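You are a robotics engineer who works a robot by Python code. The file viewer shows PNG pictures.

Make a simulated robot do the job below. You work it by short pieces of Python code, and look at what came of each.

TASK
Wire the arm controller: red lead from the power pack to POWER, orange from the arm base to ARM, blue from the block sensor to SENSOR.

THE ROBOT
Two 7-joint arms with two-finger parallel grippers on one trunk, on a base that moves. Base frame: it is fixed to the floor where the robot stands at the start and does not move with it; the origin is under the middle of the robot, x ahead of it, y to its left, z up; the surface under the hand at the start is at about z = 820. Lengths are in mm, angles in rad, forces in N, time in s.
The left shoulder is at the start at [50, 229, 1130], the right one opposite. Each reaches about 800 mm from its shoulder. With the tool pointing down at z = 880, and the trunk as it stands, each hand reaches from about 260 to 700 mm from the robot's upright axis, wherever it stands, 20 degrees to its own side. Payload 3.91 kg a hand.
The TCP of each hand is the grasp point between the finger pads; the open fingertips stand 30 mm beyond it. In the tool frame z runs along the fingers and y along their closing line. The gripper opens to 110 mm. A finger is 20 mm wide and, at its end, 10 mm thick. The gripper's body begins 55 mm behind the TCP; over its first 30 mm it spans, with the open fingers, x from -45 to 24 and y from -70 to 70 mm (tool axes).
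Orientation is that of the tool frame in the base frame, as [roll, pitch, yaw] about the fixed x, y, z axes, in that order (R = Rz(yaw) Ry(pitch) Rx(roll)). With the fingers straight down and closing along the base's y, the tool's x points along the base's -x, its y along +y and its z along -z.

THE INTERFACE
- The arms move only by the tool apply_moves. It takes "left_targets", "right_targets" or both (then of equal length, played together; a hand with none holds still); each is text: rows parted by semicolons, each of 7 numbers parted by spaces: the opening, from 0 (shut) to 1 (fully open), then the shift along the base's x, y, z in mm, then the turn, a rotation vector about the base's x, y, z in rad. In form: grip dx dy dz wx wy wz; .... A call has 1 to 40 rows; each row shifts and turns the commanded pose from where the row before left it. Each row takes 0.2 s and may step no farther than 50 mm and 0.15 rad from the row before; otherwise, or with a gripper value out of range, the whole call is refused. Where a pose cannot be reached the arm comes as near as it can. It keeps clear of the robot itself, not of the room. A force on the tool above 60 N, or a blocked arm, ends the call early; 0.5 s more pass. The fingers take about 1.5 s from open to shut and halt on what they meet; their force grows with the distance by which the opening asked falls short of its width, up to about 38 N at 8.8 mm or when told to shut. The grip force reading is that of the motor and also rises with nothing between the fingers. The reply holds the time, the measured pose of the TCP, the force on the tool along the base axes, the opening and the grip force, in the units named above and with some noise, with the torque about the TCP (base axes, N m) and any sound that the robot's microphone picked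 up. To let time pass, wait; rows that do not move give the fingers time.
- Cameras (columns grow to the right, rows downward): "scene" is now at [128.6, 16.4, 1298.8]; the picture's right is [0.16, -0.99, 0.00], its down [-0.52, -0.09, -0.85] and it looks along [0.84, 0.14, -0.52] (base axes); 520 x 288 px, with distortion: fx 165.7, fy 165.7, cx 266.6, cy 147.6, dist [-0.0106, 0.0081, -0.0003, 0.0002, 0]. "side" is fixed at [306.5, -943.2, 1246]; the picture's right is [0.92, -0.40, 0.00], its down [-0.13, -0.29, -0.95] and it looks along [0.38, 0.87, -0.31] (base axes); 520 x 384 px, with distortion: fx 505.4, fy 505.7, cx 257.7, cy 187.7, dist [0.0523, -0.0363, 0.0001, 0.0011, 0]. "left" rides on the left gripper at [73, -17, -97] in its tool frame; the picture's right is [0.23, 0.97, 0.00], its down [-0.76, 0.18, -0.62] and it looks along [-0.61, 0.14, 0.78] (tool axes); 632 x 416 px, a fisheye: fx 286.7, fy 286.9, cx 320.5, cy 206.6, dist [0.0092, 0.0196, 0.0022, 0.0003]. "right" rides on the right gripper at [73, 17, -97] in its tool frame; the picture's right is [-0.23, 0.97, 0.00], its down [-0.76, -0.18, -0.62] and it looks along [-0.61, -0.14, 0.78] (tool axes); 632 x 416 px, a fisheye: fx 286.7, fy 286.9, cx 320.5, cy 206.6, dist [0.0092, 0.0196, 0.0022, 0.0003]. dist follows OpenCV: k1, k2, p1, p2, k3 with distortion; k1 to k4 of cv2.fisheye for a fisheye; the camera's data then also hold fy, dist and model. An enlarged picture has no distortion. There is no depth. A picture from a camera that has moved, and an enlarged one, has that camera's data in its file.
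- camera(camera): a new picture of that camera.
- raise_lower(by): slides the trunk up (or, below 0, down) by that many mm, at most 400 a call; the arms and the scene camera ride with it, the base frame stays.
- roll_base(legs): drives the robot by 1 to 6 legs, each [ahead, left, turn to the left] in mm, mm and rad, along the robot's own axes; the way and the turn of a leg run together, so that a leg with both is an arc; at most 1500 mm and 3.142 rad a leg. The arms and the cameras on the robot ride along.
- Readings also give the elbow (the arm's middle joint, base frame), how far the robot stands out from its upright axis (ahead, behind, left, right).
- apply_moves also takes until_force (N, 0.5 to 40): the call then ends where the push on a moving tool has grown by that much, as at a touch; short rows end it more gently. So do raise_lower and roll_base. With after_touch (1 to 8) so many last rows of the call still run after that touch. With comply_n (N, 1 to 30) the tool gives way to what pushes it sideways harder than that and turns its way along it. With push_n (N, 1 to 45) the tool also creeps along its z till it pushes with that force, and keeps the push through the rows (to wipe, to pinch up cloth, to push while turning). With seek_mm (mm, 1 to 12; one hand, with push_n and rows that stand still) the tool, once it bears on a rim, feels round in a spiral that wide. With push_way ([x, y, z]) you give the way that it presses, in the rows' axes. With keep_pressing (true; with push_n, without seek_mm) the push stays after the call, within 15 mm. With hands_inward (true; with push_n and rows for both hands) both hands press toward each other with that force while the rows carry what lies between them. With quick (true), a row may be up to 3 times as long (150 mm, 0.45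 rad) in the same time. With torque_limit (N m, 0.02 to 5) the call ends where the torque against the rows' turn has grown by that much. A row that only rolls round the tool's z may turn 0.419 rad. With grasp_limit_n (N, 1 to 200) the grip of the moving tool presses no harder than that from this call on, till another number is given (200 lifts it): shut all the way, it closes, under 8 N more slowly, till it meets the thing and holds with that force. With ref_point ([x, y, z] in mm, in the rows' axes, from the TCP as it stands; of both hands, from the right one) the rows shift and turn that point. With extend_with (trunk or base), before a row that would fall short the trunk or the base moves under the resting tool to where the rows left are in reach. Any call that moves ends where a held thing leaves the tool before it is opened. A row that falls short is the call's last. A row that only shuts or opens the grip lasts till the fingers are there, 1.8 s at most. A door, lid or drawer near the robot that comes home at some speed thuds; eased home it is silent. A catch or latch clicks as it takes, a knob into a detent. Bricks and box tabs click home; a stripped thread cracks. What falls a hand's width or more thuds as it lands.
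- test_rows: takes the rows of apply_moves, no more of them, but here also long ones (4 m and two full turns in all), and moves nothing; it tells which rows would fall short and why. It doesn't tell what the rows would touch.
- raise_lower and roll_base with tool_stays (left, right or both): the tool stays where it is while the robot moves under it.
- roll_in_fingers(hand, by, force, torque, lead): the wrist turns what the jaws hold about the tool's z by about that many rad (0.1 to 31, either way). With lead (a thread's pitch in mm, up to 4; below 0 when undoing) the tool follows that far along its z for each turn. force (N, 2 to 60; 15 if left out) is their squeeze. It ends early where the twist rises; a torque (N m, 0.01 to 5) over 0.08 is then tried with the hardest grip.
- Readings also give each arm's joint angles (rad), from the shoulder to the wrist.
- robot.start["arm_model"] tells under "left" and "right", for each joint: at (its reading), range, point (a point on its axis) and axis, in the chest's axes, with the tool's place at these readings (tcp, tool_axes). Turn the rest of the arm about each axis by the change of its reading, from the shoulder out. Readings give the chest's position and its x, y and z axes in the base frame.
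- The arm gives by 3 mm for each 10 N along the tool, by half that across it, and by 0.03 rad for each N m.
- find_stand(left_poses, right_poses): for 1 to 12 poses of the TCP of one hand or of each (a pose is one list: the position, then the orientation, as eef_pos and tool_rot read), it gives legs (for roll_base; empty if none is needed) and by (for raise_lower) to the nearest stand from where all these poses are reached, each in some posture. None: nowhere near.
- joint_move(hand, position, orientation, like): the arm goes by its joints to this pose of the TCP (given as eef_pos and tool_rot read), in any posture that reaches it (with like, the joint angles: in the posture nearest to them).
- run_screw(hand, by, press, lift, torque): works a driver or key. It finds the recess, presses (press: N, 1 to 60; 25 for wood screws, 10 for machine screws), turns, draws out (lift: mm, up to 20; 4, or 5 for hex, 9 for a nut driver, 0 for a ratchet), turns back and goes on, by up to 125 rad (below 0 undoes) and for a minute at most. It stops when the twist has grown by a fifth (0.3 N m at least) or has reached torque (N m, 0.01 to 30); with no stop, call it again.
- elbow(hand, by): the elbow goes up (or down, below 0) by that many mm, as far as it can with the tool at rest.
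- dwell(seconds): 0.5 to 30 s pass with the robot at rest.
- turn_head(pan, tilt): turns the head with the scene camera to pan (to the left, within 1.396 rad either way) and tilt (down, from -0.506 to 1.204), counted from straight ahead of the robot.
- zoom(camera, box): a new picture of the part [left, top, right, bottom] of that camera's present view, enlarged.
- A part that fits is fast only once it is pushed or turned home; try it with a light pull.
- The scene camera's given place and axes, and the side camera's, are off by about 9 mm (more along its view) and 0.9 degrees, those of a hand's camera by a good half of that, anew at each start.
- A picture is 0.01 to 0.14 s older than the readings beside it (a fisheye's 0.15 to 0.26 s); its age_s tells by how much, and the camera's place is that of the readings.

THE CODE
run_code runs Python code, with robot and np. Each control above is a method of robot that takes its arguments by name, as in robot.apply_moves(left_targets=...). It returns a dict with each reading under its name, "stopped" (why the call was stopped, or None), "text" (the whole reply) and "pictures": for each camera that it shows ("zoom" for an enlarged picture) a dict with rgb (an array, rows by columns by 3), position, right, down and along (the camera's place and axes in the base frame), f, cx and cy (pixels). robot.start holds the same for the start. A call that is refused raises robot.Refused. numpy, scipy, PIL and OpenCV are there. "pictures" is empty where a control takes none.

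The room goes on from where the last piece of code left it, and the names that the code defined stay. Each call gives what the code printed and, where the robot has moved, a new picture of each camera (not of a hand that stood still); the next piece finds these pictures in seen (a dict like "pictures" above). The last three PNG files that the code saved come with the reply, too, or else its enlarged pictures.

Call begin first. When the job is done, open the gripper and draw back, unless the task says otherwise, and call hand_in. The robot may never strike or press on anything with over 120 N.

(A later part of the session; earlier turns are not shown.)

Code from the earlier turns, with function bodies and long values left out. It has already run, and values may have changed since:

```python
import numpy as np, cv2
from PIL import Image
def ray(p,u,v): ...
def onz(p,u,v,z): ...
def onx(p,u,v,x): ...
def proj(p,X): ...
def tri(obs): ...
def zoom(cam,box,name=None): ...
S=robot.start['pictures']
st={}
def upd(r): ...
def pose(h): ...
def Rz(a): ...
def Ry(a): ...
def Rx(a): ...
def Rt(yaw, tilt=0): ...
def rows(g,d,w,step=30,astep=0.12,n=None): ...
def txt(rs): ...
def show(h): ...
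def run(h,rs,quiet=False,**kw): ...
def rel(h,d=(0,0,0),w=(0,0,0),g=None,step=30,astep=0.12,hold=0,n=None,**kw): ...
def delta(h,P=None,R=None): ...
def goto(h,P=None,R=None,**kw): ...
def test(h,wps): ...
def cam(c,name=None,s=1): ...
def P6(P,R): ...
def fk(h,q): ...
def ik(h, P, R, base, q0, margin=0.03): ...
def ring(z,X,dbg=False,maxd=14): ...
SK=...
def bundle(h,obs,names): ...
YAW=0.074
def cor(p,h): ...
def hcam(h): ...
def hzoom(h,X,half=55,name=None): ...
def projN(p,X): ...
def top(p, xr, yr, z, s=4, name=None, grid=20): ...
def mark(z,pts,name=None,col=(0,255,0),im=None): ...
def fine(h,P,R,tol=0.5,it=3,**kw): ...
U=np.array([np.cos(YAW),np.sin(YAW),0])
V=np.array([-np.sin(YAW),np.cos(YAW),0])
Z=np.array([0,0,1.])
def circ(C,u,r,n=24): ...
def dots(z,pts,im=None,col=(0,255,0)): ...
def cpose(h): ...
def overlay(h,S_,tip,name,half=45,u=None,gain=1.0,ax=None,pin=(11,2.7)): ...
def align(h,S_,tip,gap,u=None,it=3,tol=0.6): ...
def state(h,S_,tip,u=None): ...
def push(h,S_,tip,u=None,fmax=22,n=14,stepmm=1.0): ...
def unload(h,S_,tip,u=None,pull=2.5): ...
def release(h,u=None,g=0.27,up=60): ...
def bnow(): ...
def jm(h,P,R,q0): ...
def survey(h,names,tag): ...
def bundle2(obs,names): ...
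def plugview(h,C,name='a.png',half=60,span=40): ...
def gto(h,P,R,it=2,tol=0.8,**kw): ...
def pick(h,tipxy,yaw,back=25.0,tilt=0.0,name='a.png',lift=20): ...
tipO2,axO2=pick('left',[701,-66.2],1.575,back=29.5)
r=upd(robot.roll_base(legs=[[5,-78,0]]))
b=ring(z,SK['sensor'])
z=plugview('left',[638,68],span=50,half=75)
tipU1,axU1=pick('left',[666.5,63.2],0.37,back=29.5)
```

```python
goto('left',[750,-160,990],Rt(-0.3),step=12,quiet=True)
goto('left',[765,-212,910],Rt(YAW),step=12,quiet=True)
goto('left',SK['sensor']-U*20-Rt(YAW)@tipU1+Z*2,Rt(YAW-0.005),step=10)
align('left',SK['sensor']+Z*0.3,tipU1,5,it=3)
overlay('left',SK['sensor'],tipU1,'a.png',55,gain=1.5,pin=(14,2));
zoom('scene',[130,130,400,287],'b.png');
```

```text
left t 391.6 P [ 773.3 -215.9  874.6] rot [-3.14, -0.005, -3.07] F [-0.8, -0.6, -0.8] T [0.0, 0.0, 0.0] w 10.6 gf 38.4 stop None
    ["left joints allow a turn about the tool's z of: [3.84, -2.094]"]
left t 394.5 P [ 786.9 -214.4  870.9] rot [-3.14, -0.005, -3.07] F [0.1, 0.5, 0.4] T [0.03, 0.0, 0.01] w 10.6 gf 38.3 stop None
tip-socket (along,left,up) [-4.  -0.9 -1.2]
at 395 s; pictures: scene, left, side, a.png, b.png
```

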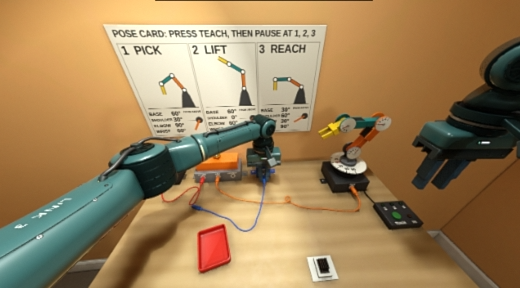

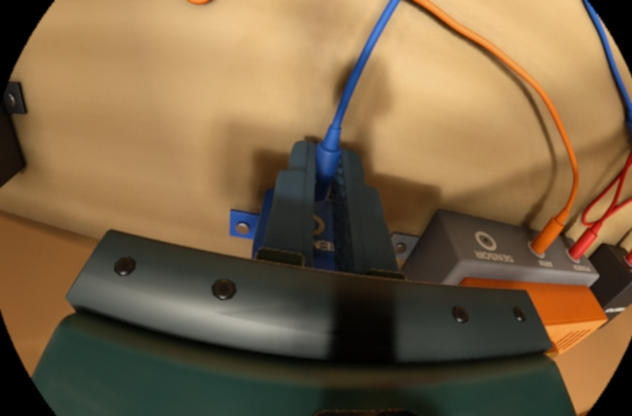

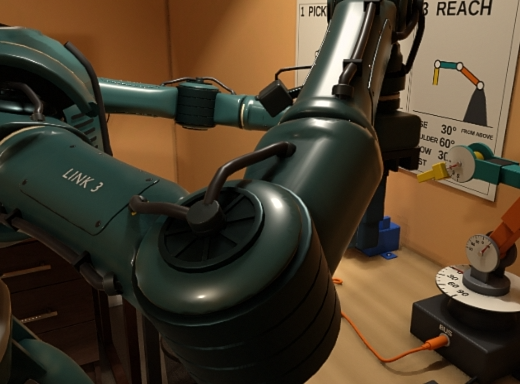

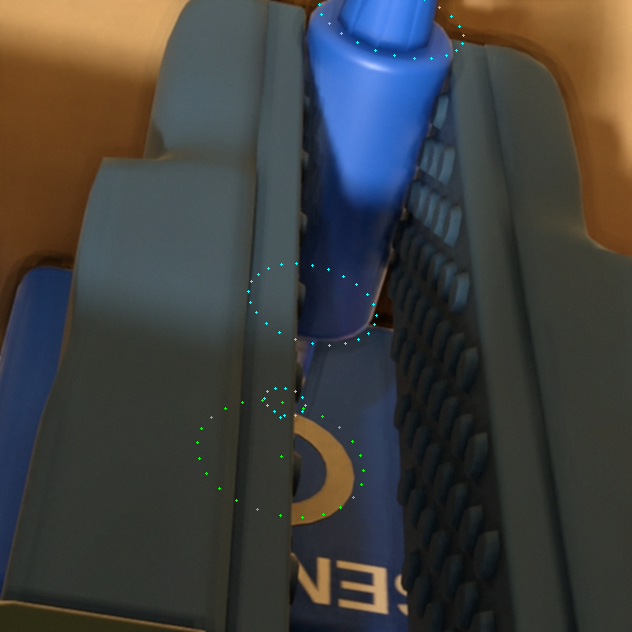

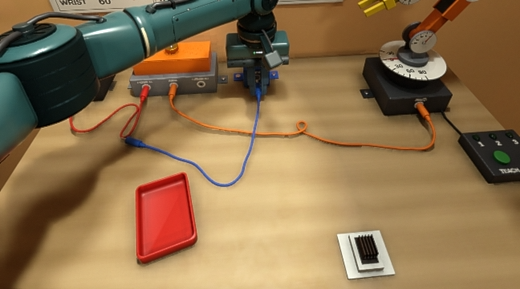

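```python
rel('left',Z*1.5,hold=2,quiet=True); state('left',SK['sensor'],tipU1)
rel('left',U*11,step=0.8,until_force=3.5,quiet=True); print(st['stopped'])
upd(robot.dwell(seconds=0.6)); state('left',SK['sensor'],tipU1)
overlay('left',SK['sensor'],tipU1,'a.png',55,gain=1.5,pin=(14,2));
push('left',SK['sensor'],tipU1,fmax=7,n=8)
overlay('left',SK['sensor'],tipU1,'b.png',55,gain=1.5,pin=(14,2));
```

```text
tip-socket [-4.5 -0.3  1.3] F [-0.2 -0.2  0.7] T [-0.02, 0.02, 0.0] w 10.6
stopped in row 14 (left hand): the force on the tool changed by as much as was asked; the commanded pose now lies on the row's line, as far along as the tool got
  tip-socket [4.9 1.3 0.8] F [-0.3 -0.2 -1.7] T [-0.03, 0.03, -0.07] w 10.6
tip-socket (along,left,up) [4.9 1.3 0.8]
  tip-socket [3.  0.9 1.2] F [-3.1  0.2 -0.2] T [-0.03, 0.07, -0.05] w 10.6
  tip-socket [ 4.9  0.6 -0.3] F [-4.5 -1.   0.2] T [-0.04, 0.13, -0.02] w 10.6
  tip-socket [ 5.8  0.  -0.9] F [-2.8  1.3  0.3] T [0.02, 0.05, 0.02] w 10.6
  tip-socket [6.6 1.5 0.3] F [-3.2 -1.3 -0.1] T [-0.02, 0.06, -0.03] w 10.6
  tip-socket [7.  0.8 0.1] F [-4.   0.9 -0.8] T [0.0, 0.12, 0.04] w 10.6
  tip-socket [7.  1.9 0.4] F [-5.1 -0.9 -0.6] T [0.0, 0.13, -0.01] w 10.6
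  tip-socket [7.  0.8 0.1] F [-5.9 -1.1  0.3] T [-0.04, 0.14, 0.0] w 10.6
  tip-socket [9.8 0.8 1.4] F [-8.8  0.1  2.1] T [0.02, 0.16, 0.02] w 10.6
tip-socket (along,left,up) [9.8 0.8 1.4]
at 407 s; pictures: scene, left, side, a.png, b.png
```

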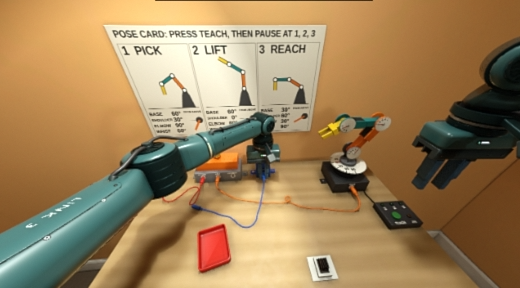

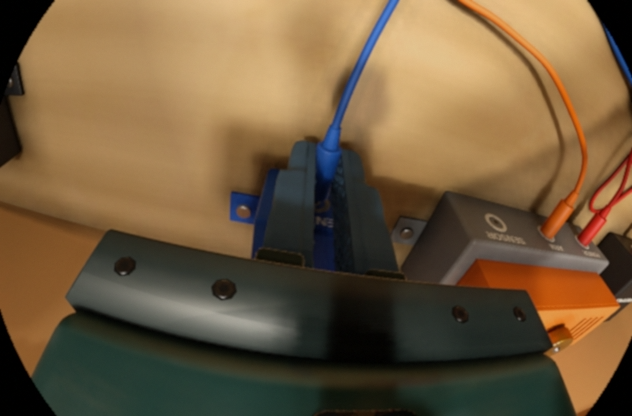

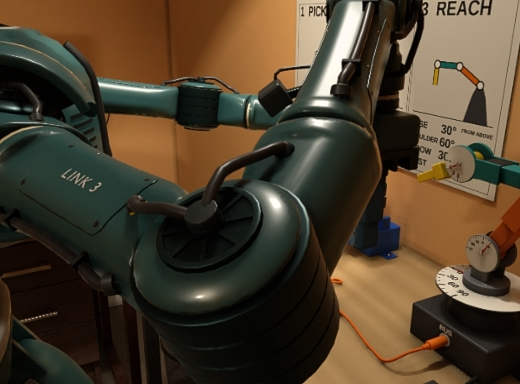

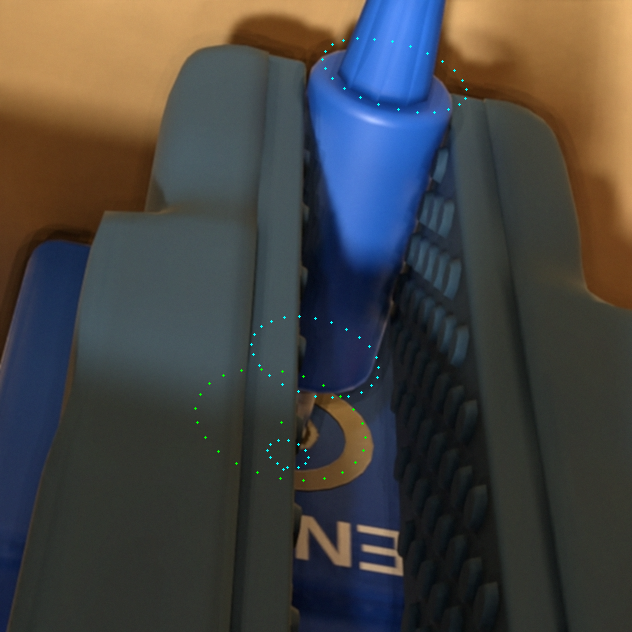

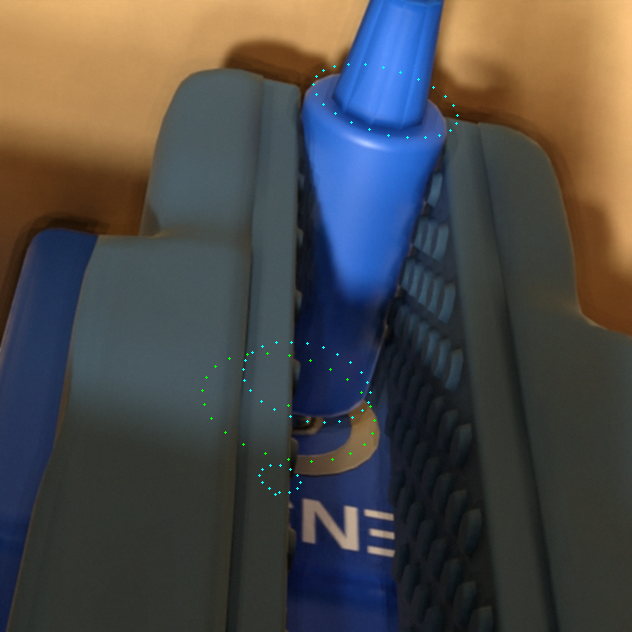

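```python
push('left',SK['sensor'],tipU1,fmax=18,n=18)
unload('left',SK['sensor'],tipU1,pull=2)
overlay('left',SK['sensor'],tipU1,'a.png',55,gain=1.5,pin=(14,2));
```

```text
tip-socket [ 8.9 -0.2 -0.8] F [-10.3   0.4   0.1] T [0.03, 0.24, 0.0] w 10.6
  tip-socket [ 9.2 -0.1 -0.8] F [-12.8   0.8   1.6] T [0.04, 0.24, 0.09] w 10.6
  tip-socket [ 9.2 -0.1 -0.8] F [-12.4   0.1   1.9] T [0.03, 0.23, 0.05] w 10.6
  tip-socket [12.3  0.4  1.3] F [-9.1  0.3 -0.2] T [0.02, 0.2, 0.01] w 10.6
heard: snap
  tip-socket [14.4  0.5 -0.1] F [-9.8  0.3  0.6] T [0.0, 0.23, 0.01] w 10.6
  tip-socket [14.7  0.3  0. ] F [-9.9  0.3 -0.6] T [0.0, 0.2, 0.02] w 10.6
  tip-socket [14.1 -0.1  0.4] F [-11.2  -1.5  -0.8] T [-0.02, 0.26, -0.01] w 10.6
  tip-socket [13.2  1.5 -0.3] F [-16.    0.4   0.4] T [0.03, 0.31, 0.04] w 10.6
  tip-socket [14.   0.1  0.2] F [-17.8  -0.1   0.1] T [-0.03, 0.34, 0.03] w 10.6
  tip-socket [13.9  0.7  0.3] F [-19.9   0.    0.7] T [0.06, 0.37, 0.09] w 10.6
  tip-socket [14.1  1.1  0.4] F [-18.5   0.4   0. ] T [0.05, 0.32, 0.08] w 10.6
  tip-socket [14.3 -0.6 -0.1] F [-12.1  -1.6   0.5] T [0.02, 0.25, 0.03] w 10.6
  tip-socket [14.1  1.4  0.8] F [-10.1  -1.8  -1. ] T [-0.06, 0.23, 0.0] w 10.6
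  tip-socket [12.8  0.3  0.7] F [-3.8 -2.6 -0.3] T [-0.05, 0.11, -0.05] w 10.6
  tip-socket [12.8  0.3  0.7] F [-4.3 -3.  -0.4] T [-0.01, 0.08, -0.03] w 10.6
  tip-socket [12.6  0.8  0.7] F [-2.1 -2.7 -0.9] T [-0.05, 0.09, -0.06] w 10.6
  tip-socket [12.7  1.1  0.8] F [-1.7 -1.4 -0.8] T [-0.02, -0.02, -0.06] w 10.6
  tip-socket [13.9  1.8  0.3] F [ 0.6 -2.  -0.5] T [-0.03, -0.02, -0.07] w 10.6
  tip-socket [14.5  1.1  0.3] F [ 4.2 -3.2 -1.4] T [-0.12, -0.05, -0.06] w 10.6
tip-socket (along,left,up) [14.5  1.1  0.3]
at 424 s; pictures: scene, left, side, a.png
```

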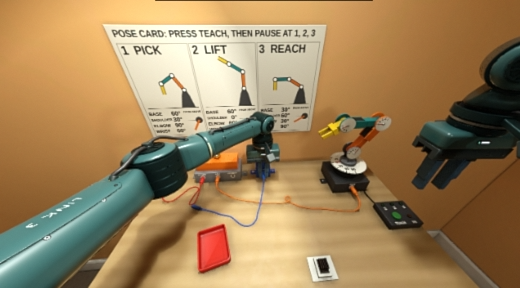

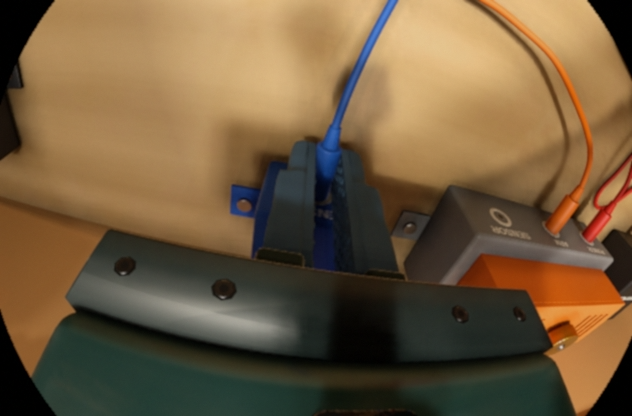

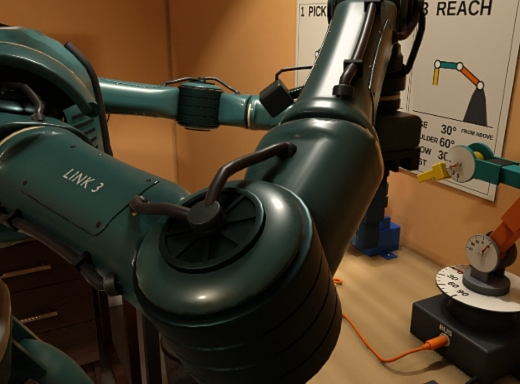

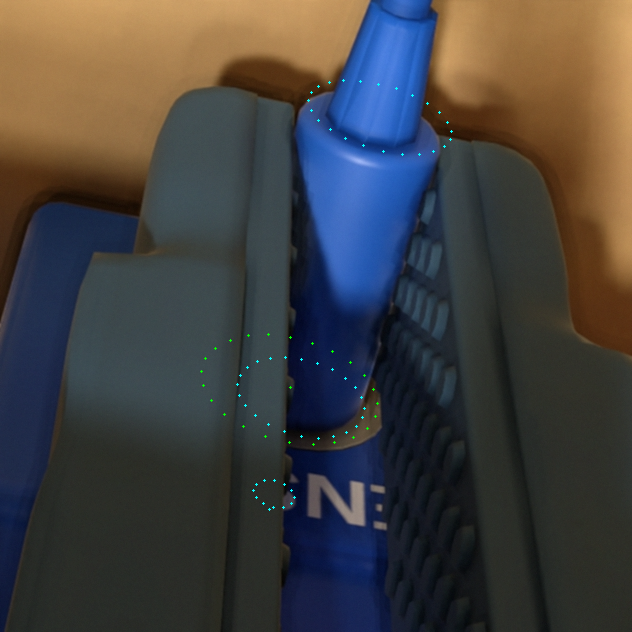

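```python
release('left')
goto('left',[700,-100,980],Rt(0.5),quiet=True,g=0.7)
goto('left',[668,10,915],Rt(1.2),hold=2)
z=plugview('left',[670,15],span=50,half=80)
hzoom('left',[670,20,826],55,'b.png');
```

```text
left t 428.4 P [ 801.3 -212.4  933.1] rot [3.141, -0.01, -3.073] F [0.0, 0.2, 0.1] T [0.03, -0.01, 0.0] w 29.2 gf 0.0 stop None
    ["left joints allow a turn about the tool's z of: [3.84, -2.094]"]
left t 431.6 P [668.4   9.3 914.3] rot [-3.141, -0.002, -1.941] F [0.1, 0.4, -0.3] T [-0.01, -0.02, 0.0] w 76.5 gf 0.0 stop None
    ["left joints allow a turn about the tool's z of: [5.061, -0.873]"]
at 432 s; pictures: scene, left, side, a.png, b.png
```

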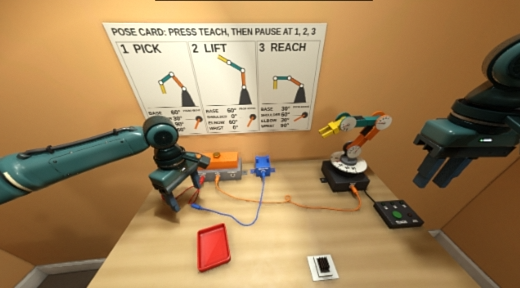

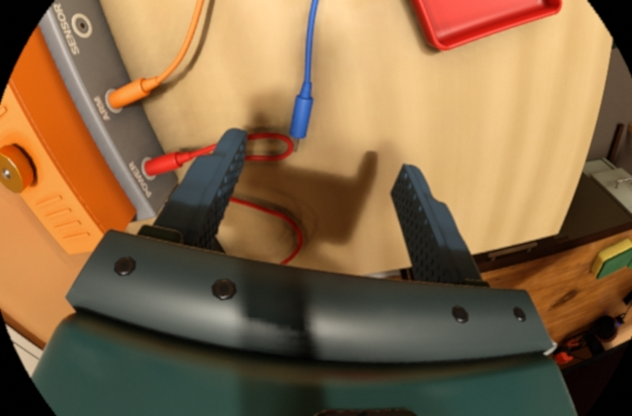

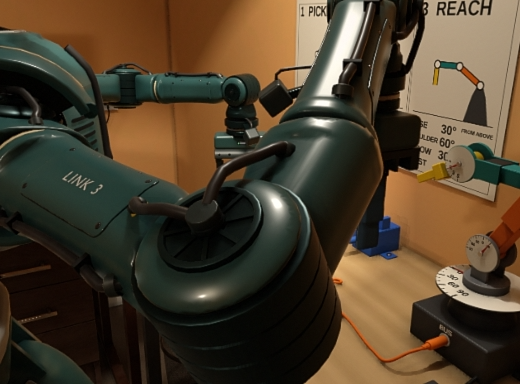

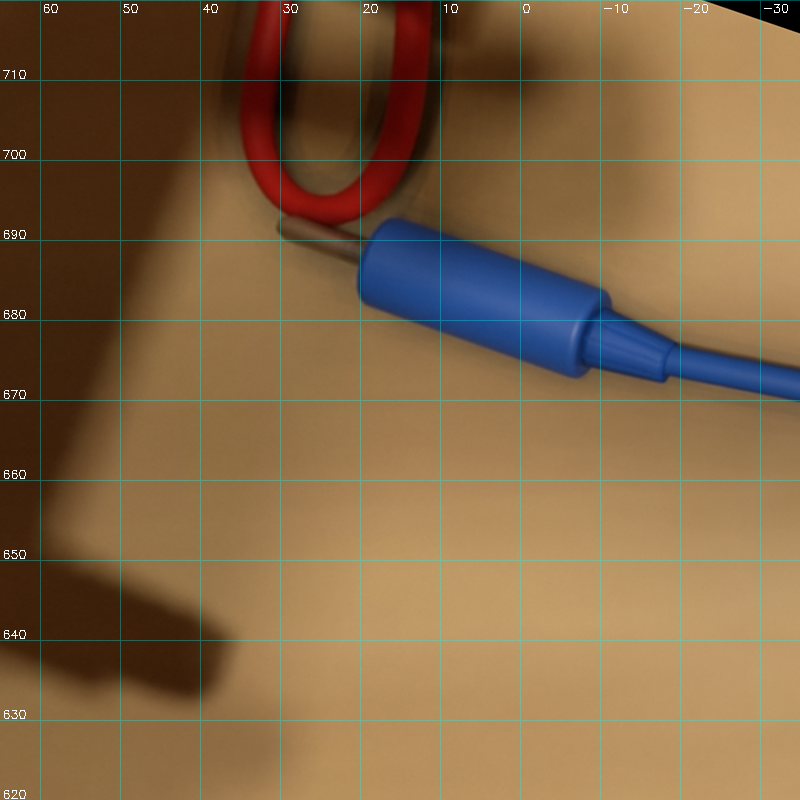

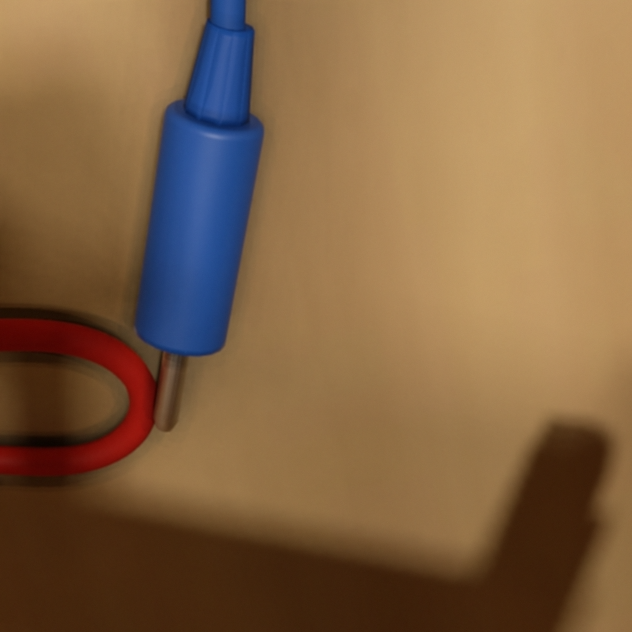

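```python
goto('left',[682,1,880],Rt(1.238),g=0.21,hold=3,quiet=True)
z=plugview('left',[683,8],span=40,half=60,name='b.png')
tipU2,axU2=pick('left',[692,30.3],1.238,back=30.5,lift=0.5)
rel('left',[-8,-12,10],step=4)
rel('left',[0,-10,25],step=8,hold=2)
```

```text
left t 437.1 P [682.3   1.7 850.6] rot [3.137, -0.002, -1.901] F [-0.4, -0.8, 0.0] T [-0.03, -0.01, -0.02] w 10.7 gf 38.0 stop None
    ["left joints allow a turn about the tool's z of: [5.061, -0.873]"]
cam pose [681.8   0.4 850.1] wanted [682.    1.5 851.3]
left t 437.8 P [682.3   1.8 850.6] rot [3.137, -0.002, -1.901] F [0.8, 0.6, 0.8] T [0.0, 0.0, -0.01] w 10.7 gf 38.5 stop None
    ["left joints allow a turn about the tool's z of: [5.061, -0.873]"]
tip in tool [-31.6   0.   24.1] [-1.0, -0.003, -0.002]
left t 439.1 P [675.3 -10.4 860. ] rot [3.137, -0.002, -1.901] F [-0.8, -0.8, 0.3] T [0.0, 0.02, 0.03] w 10.7 gf 37.9 stop None
    ["left joints allow a turn about the tool's z of: [5.236, -0.873]"]
left t 440.4 P [674.2 -19.2 886.7] rot [3.137, -0.002, -1.901] F [1.0, 0.0, -0.5] T [0.05, 0.03, 0.01] w 10.7 gf 38.3 stop None
    ["left joints allow a turn about the tool's z of: [5.236, -0.698]"]
at 440 s; pictures: scene, left, side, b.png, a.png
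```

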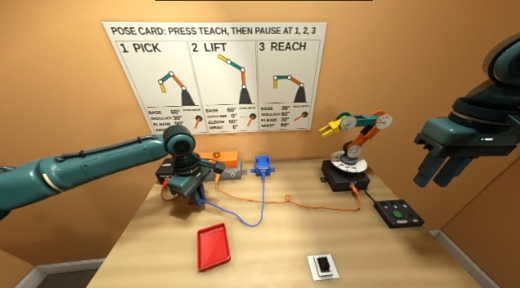

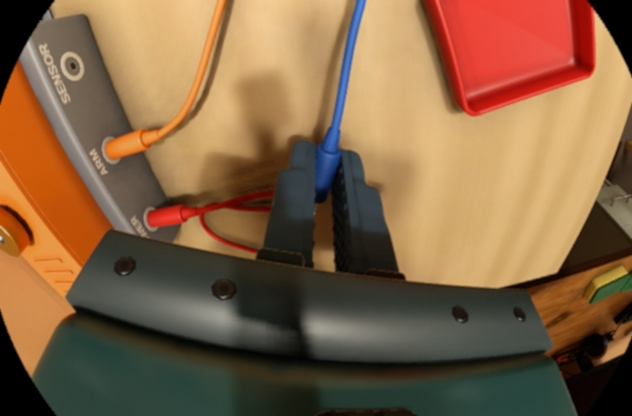

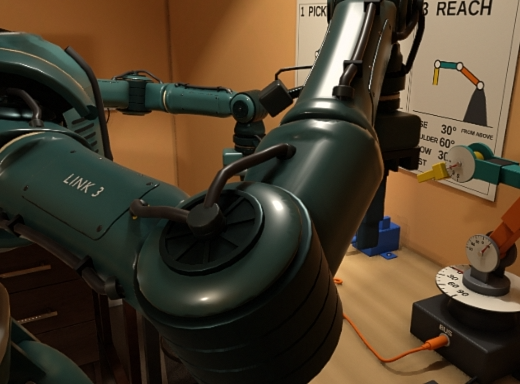

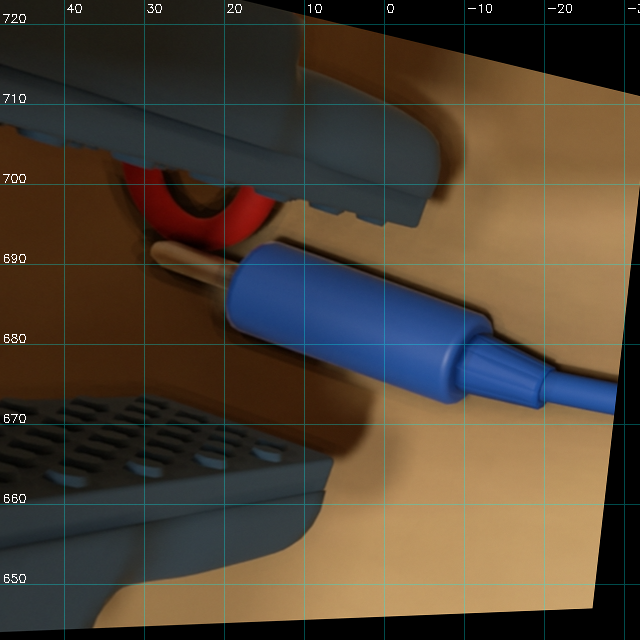

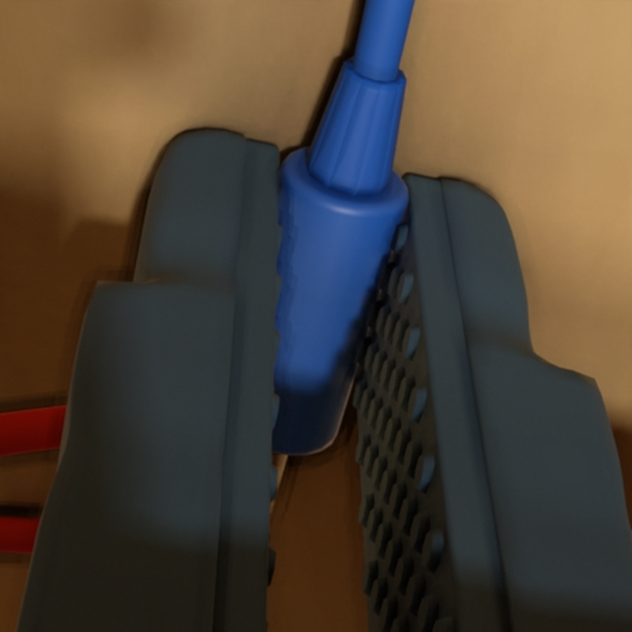

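```python
tipU2=np.array([-30.4,0,24.6])
goto('left',[700,-50,925],Rt(0.8),step=12,quiet=True)
goto('left',[745,-102,915],Rt(YAW),step=12,quiet=True)
goto('left',SK['SENS']-U*18-Rt(YAW)@tipU2+Z*2,Rt(YAW),step=10)
align('left',SK['SENS']+Z*0.3,tipU2,5,it=3)
overlay('left',SK['SENS'],tipU2,'a.png',55,gain=1.5,pin=(14,2));
zoom('scene',[130,130,400,287],'b.png');
```

```text
left t 445.0 P [ 755.  -100.3  875.4] rot [-3.14, 0.007, -3.074] F [1.0, 0.0, 0.1] T [0.01, 0.01, 0.01] w 10.7 gf 37.6 stop None
    ["left joints allow a turn about the tool's z of: [3.84, -2.094]"]
left t 448.0 P [768.9 -99.2 871. ] rot [-3.14, 0.007, -3.074] F [-0.9, 0.6, 0.5] T [-0.02, -0.05, 0.01] w 10.7 gf 37.6 stop None
tip-socket (along,left,up) [-4.  0. -0.]
at 448 s; pictures: scene, left, side, a.png, b.png
```

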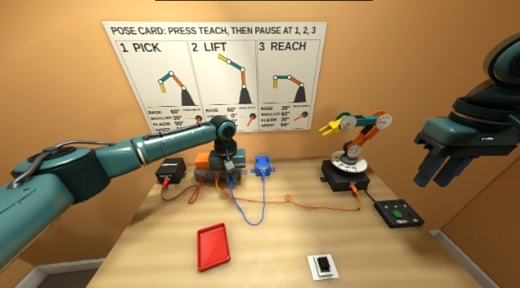

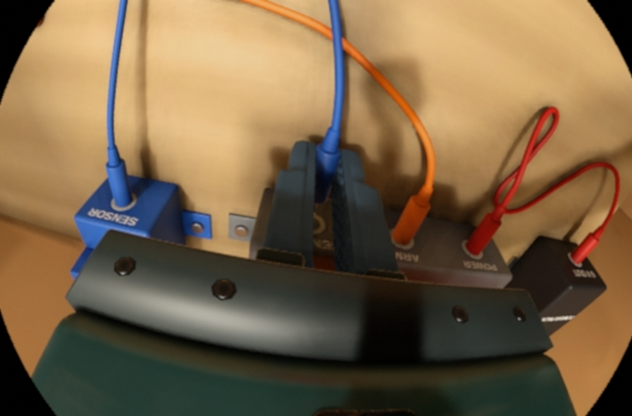

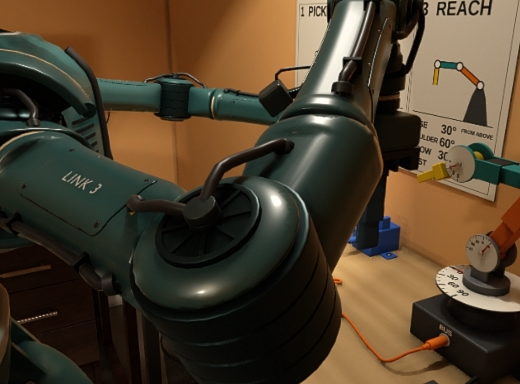

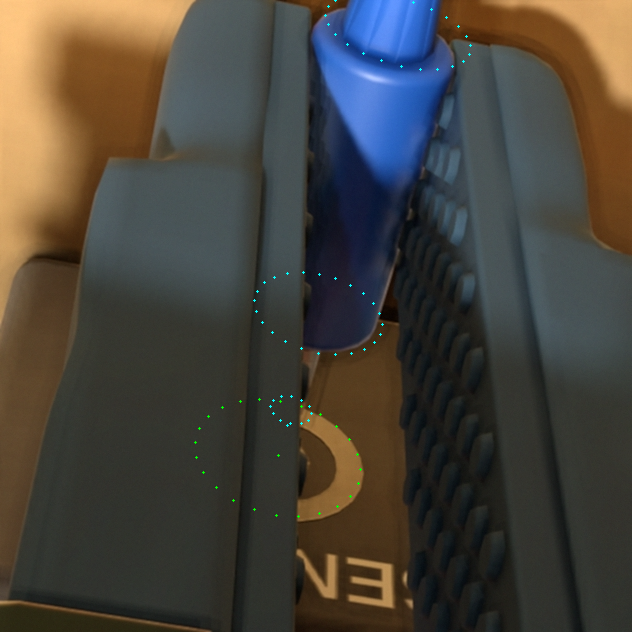

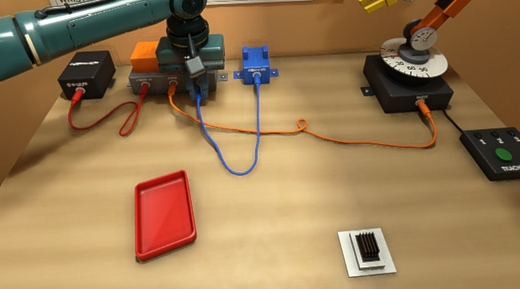

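```python
rel('left',Z*0.8+V*0.6,hold=2,quiet=True); state('left',SK['SENS'],tipU2)
rel('left',U*11,step=0.8,until_force=3.5,quiet=True); print(st['stopped'])
upd(robot.dwell(seconds=0.6)); state('left',SK['SENS'],tipU2)
push('left',SK['SENS'],tipU2,fmax=7,n=8)
overlay('left',SK['SENS'],tipU2,'b.png',55,gain=1.5,pin=(14,2));
```

```text
tip-socket [-5.1  0.6  2.1] F [-0.3 -0.1  0.3] T [0.01, 0.03, 0.02] w 10.7
stopped in row 11 (left hand): the force on the tool changed by as much as was asked; the commanded pose now lies on the row's line, as far along as the tool got
  tip-socket [-0.2  0.4  1.6] F [-0.4 -1.5 -1. ] T [-0.04, 0.04, -0.04] w 10.7
  tip-socket [0.8 0.  0.5] F [-1.5 -1.8  0.2] T [-0.02, 0.03, -0.02] w 10.7
  tip-socket [ 1.7 -0.6 -0.2] F [-1.5 -1.  -2.5] T [-0.06, 0.09, -0.08] w 10.7
  tip-socket [ 1.8 -0.6 -0.2] F [-3.7 -1.9 -1.7] T [-0.04, 0.15, -0.06] w 10.7
  tip-socket [ 2.7 -0.8  0.9] F [-3.  -1.4 -2.8] T [-0.1, 0.14, -0.03] w 10.7
  tip-socket [ 3.1 -0.8  0.7] F [-5.2 -1.1 -1.2] T [-0.06, 0.11, -0.04] w 10.7
  tip-socket [7.  0.7 0.1] F [-3.3 -0.5 -0.6] T [0.04, 0.1, 0.02] w 10.7
  tip-socket [ 7.9 -0.   0.7] F [-3.   0.3 -0.9] T [0.01, 0.09, -0.01] w 10.7
  tip-socket [6.9 0.2 1.4] F [-6.5  1.1 -0.5] T [-0.02, 0.13, 0.03] w 10.7
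tip-socket (along,left,up) [6.9 0.2 1.4]
at 459 s; pictures: scene, left, side, b.png
```

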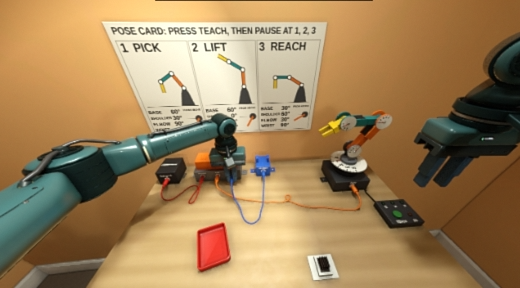

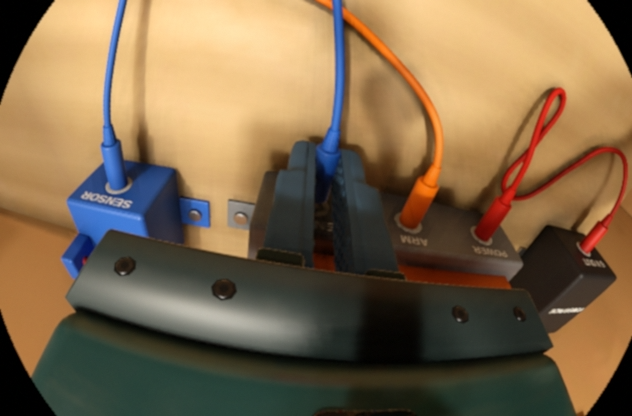

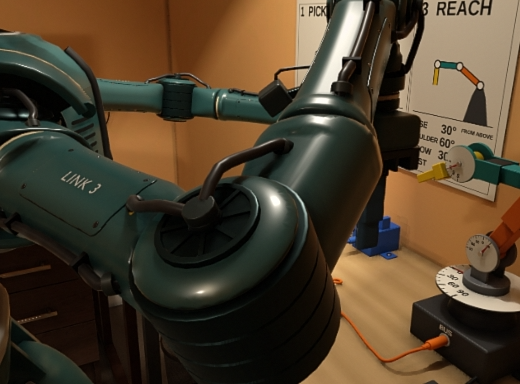

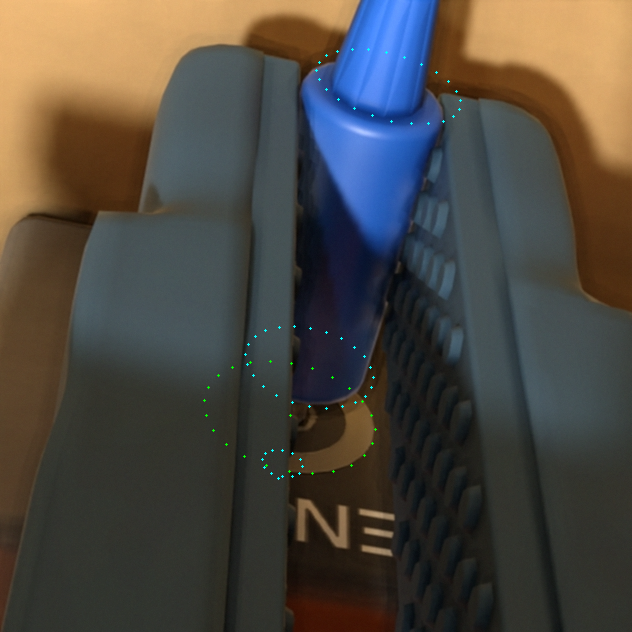

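```python
push('left',SK['SENS'],tipU2,fmax=18,n=18)
unload('left',SK['SENS'],tipU2,pull=2)
overlay('left',SK['SENS'],tipU2,'a.png',55,gain=1.5,pin=(14,2));
```

```text
tip-socket [8.4 0.2 1. ] F [-6.3  0.  -0.2] T [0.05, 0.21, 0.03] w 10.7
  tip-socket [8.4 0.5 0.4] F [-7.2  0.1  1.3] T [-0.01, 0.12, 0.0] w 10.7
  tip-socket [ 8.8 -1.3  0. ] F [-9.5 -0.2  1.1] T [-0.03, 0.2, -0.02] w 10.7
  tip-socket [ 9.1 -1.7  0.1] F [-10.1  -0.6   2. ] T [-0.03, 0.19, 0.02] w 10.7
  tip-socket [ 8.6 -0.5  0.4] F [-11.2  -0.9   0.3] T [-0.03, 0.29, -0.04] w 10.7
  tip-socket [11.1 -0.9  0.2] F [-9.9 -1.1 -0.5] T [-0.04, 0.24, 0.0] w 10.7
  tip-socket [11.8 -0.3  0.2] F [-9.2 -1.1  0.1] T [-0.03, 0.21, 0.02] w 10.7
heard: snap
  tip-socket [12.6  0.1  1.1] F [-8.  -2.  -0.1] T [-0.04, 0.22, -0.05] w 10.7
  tip-socket [13.7 -0.2  0.1] F [-12.7  -1.4   0.8] T [0.0, 0.28, 0.03] w 10.7
  tip-socket [13.6 -0.2  0. ] F [-12.8  -1.2  -0.3] T [-0.02, 0.28, 0.04] w 10.7
  tip-socket [13.6  1.1  0.9] F [-15.9  -0.2   1.2] T [-0.03, 0.27, 0.02] w 10.7
  tip-socket [14.  -0.4  1.5] F [-18.    0.    1.6] T [0.02, 0.34, 0.07] w 10.7
  tip-socket [13.5 -0.8  1. ] F [-20.   -0.6   1.6] T [0.02, 0.41, 0.06] w 10.7
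  tip-socket [13.6 -0.8  1.1] F [-17.3   0.1   1.1] T [0.01, 0.38, 0.07] w 10.7
  tip-socket [14.2  0.3  1.4] F [-15.3   0.1   0.5] T [0.04, 0.32, 0.08] w 10.7
  tip-socket [14.   0.2  1.3] F [-13.1  -1.   -1.2] T [-0.02, 0.33, 0.06] w 10.7
  tip-socket [13.1  0.4  0.7] F [-8.1 -0.9  0.5] T [0.0, 0.19, 0.01] w 10.7
  tip-socket [13.6  0.7  1. ] F [-2.7 -2.9 -2.7] T [-0.07, 0.17, -0.01] w 10.7
  tip-socket [13.  -0.5  1.5] F [-3.  -0.1 -1. ] T [-0.02, 0.14, 0.0] w 10.7
  tip-socket [13.5  0.5  1.9] F [-0.3 -0.2  0.5] T [-0.03, 0.07, 0.02] w 10.7
  tip-socket [13.7  0.3  2. ] F [ 0.3 -0.5 -2.4] T [0.01, 0.07, -0.01] w 10.7
  tip-socket [13.6  0.5  2. ] F [ 2.5  0.  -3.1] T [-0.04, 0.01, -0.03] w 10.7
tip-socket (along,left,up) [13.6  0.5  2. ]
at 479 s; pictures: scene, left, side, a.png
```

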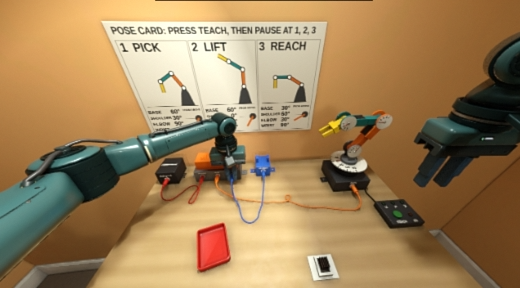

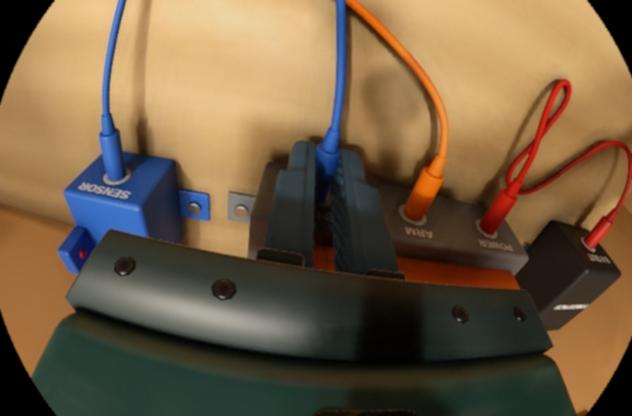

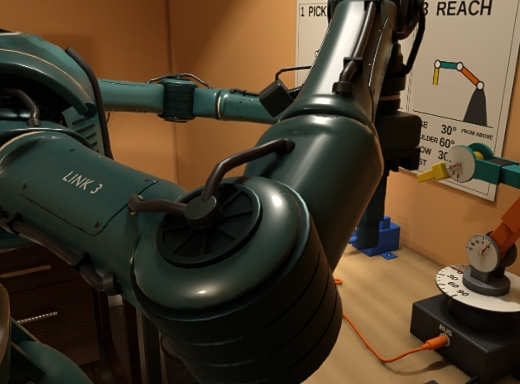

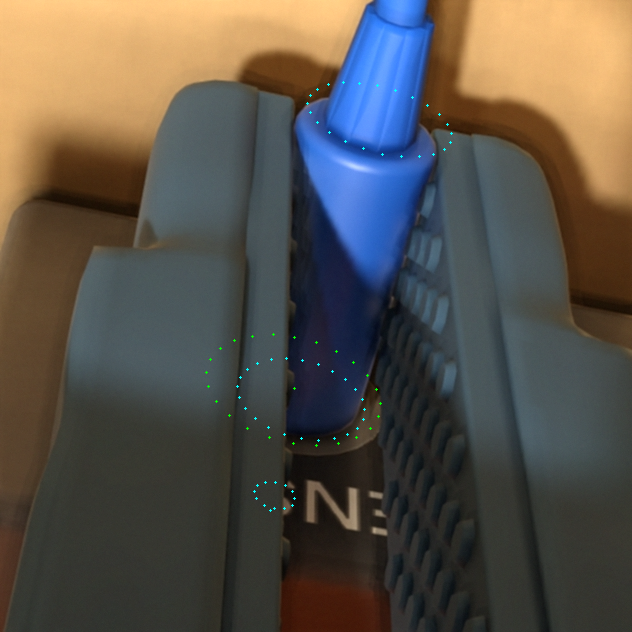

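```python
release('left',up=80)
goto('left',[760,-70,985],Rt(YAW),g=1,quiet=True)
tiles=[]
def tile(h,n):
    z=hzoom(h,SK[n]-U*12,32); im=np.clip(z['rgb']*1.4,0,255).astype(np.uint8); im=cv2.resize(im,(400,400),interpolation=cv2.INTER_AREA)
    cv2.putText(im,n,(5,20),0,0.7,(255,255,255),2); tiles.append(im)
goto('left',[770,-160,990],Rt(1.0),hold=2,quiet=True); tile('left','sensor'); tile('left','SENS')
goto('left',[760,-40,990],Rt(1.0),hold=2,quiet=True); tile('left','ARM'); tile('left','POWER')
goto('left',[745,100,990],Rt(1.0),hold=2,quiet=True); tile('left','pack')
goto('left',[560,40,1080],Rt(0),quiet=True)
goto('right',[660,-470,960],Rt(-0.7,0.1),g=1,hold=2,quiet=True); tile('right','BUS')
Image.fromarray(np.vstack([np.hstack(tiles[:3]),np.hstack(tiles[3:])])).save('a.png')
goto('right',[550,-540,1080],Rt(0),hold=2,quiet=True)
show('left');show('right')
zoom('scene',[140,100,430,288],'b.png');
```

```text
left t 484.6 P [782.2 -98.5 951.6] rot [-3.138, 0.006, -3.076] F [0.0, -0.5, 0.5] T [-0.02, -0.02, 0.0] w 29.3 gf 0.0 stop None
    ["left joints allow a turn about the tool's z of: [3.84, -2.094]"]
left t 496.8 P [ 559.    39.8 1080. ] rot [3.139, 0.003, 3.141] F [-0.2, 0.5, 0.2] T [0.01, 0.02, -0.03] w 110.2 gf 0.1 stop None
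right t 496.8 P [ 552.  -544.2 1081.5] rot [3.138, -0.008, -3.135] F [-0.7, 1.1, 0.9] T [0.03, 0.04, 0.04] w 110.2 gf 0.0 stop None
at 497 s; pictures: scene, right, left, side, a.png, b.png
```

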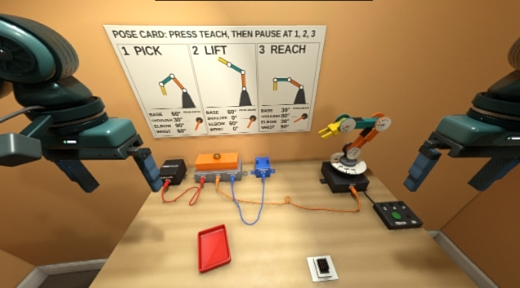

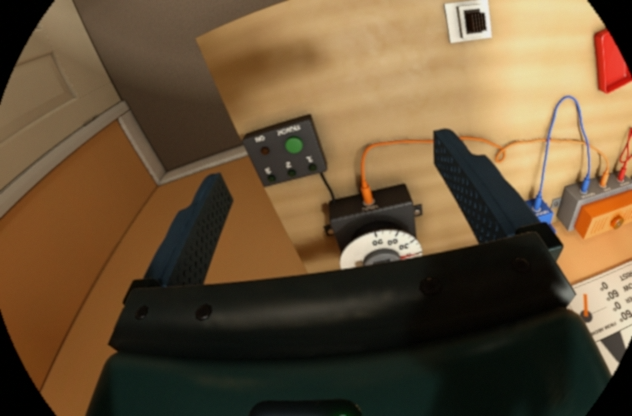

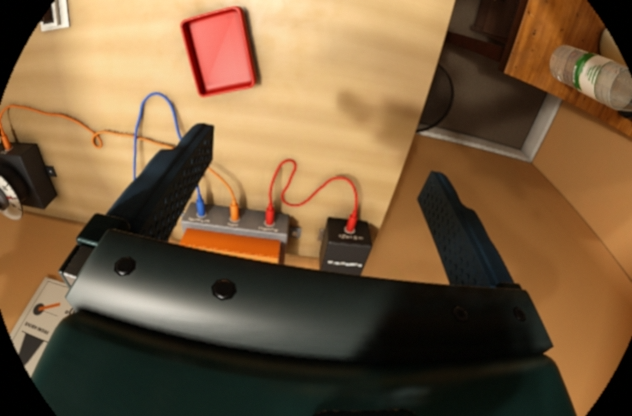

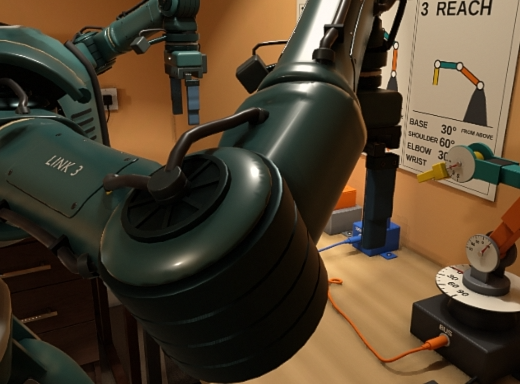

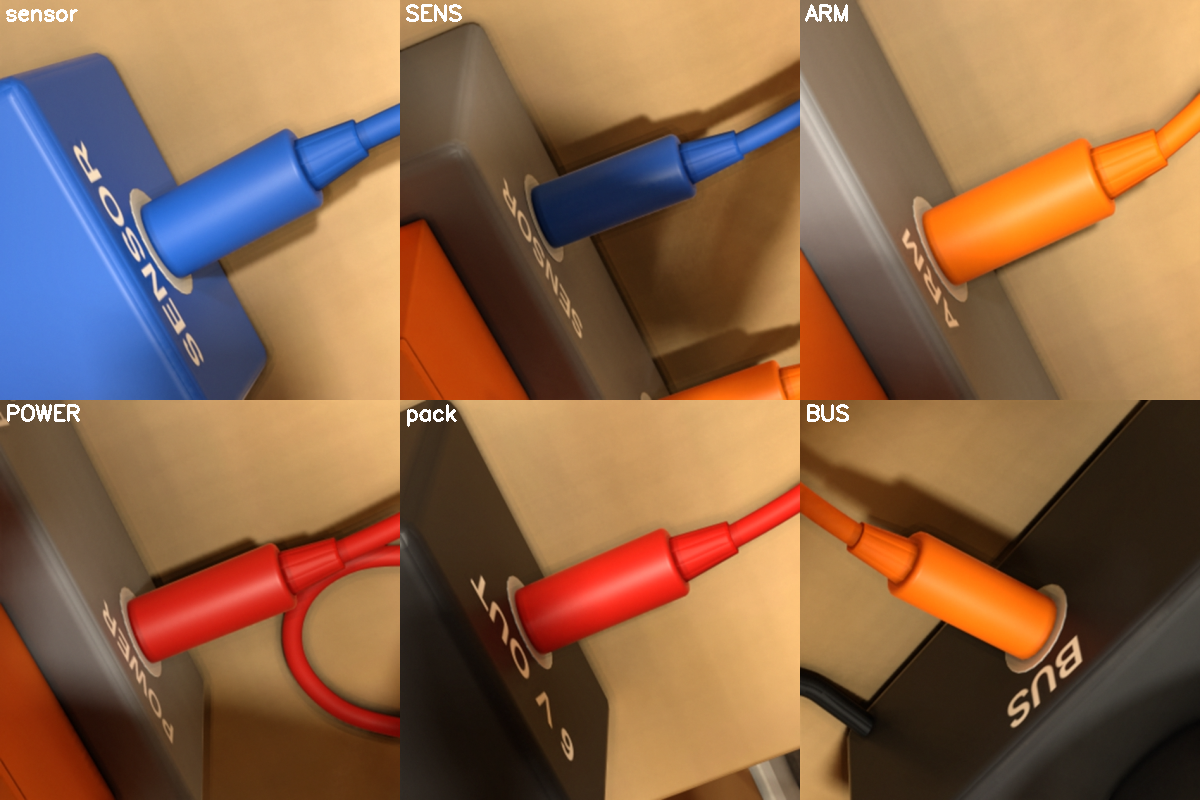

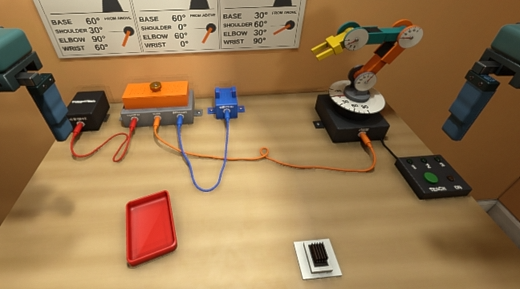

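```python
upd(robot.dwell(seconds=3))
hzoom('right',[640,-600,840],50,'a.png')
p=hcam('left'); top(p,[440,860],[-260,200],824,s=1.6,name='b.png',grid=40)
im0=top(dict(S['left']),[440,860],[-260,200],824,s=1.6,grid=40)
Image.fromarray(np.hstack([im0,np.array(Image.open('b.png'))])).save('b.png')
pr=hcam('right'); print('heatsink now',onz(pr,468,21,822),'start',onz(S['right'],288,130,822))
print('TEACH button now',onz(pr,294,146,845),'start',onz(S['scene'],468,197,845))
```

```text
heatsink now [ 508.8 -354.9  822. ] start [ 510.6 -350.6  822. ]
TEACH button now [ 629.7 -600.3  845. ] start [ 645.2 -615.2  845. ]
at 500 s; pictures: scene, side, a.png, b.png
```

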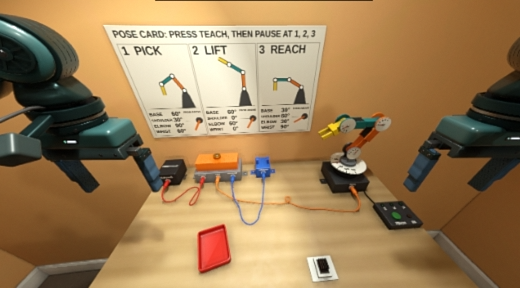

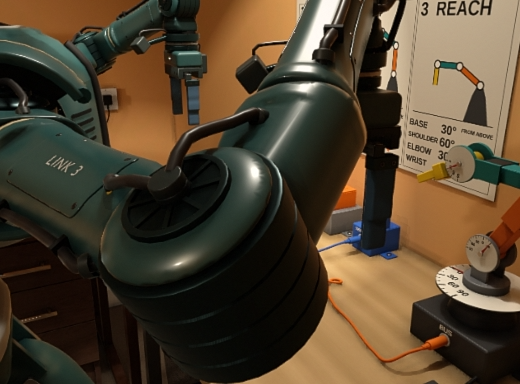

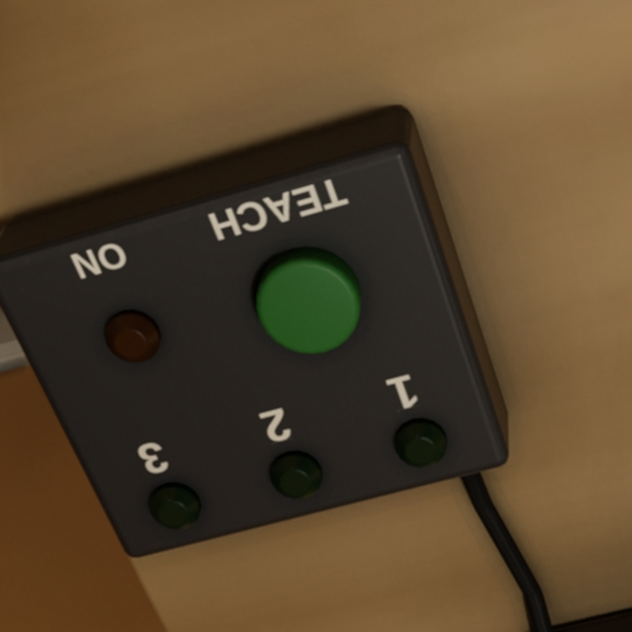

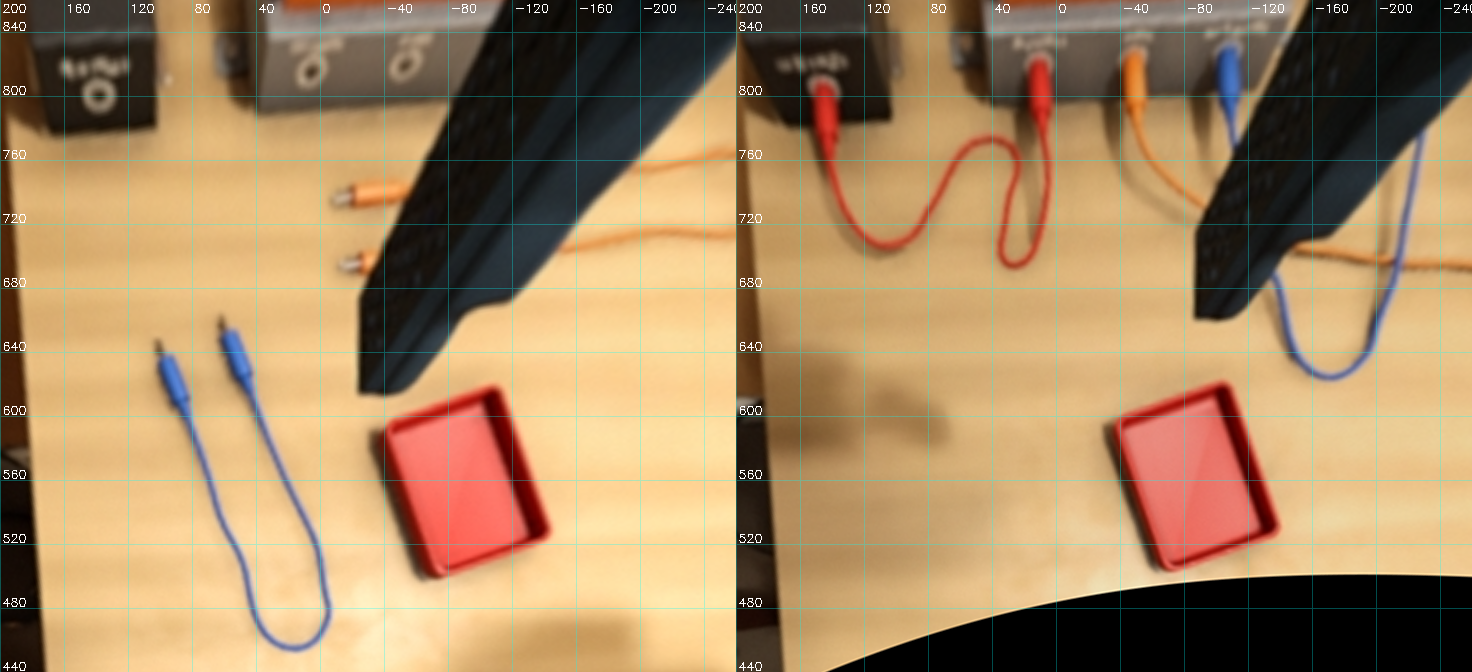

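Request:
hand_in()

```text
Handed in.
```

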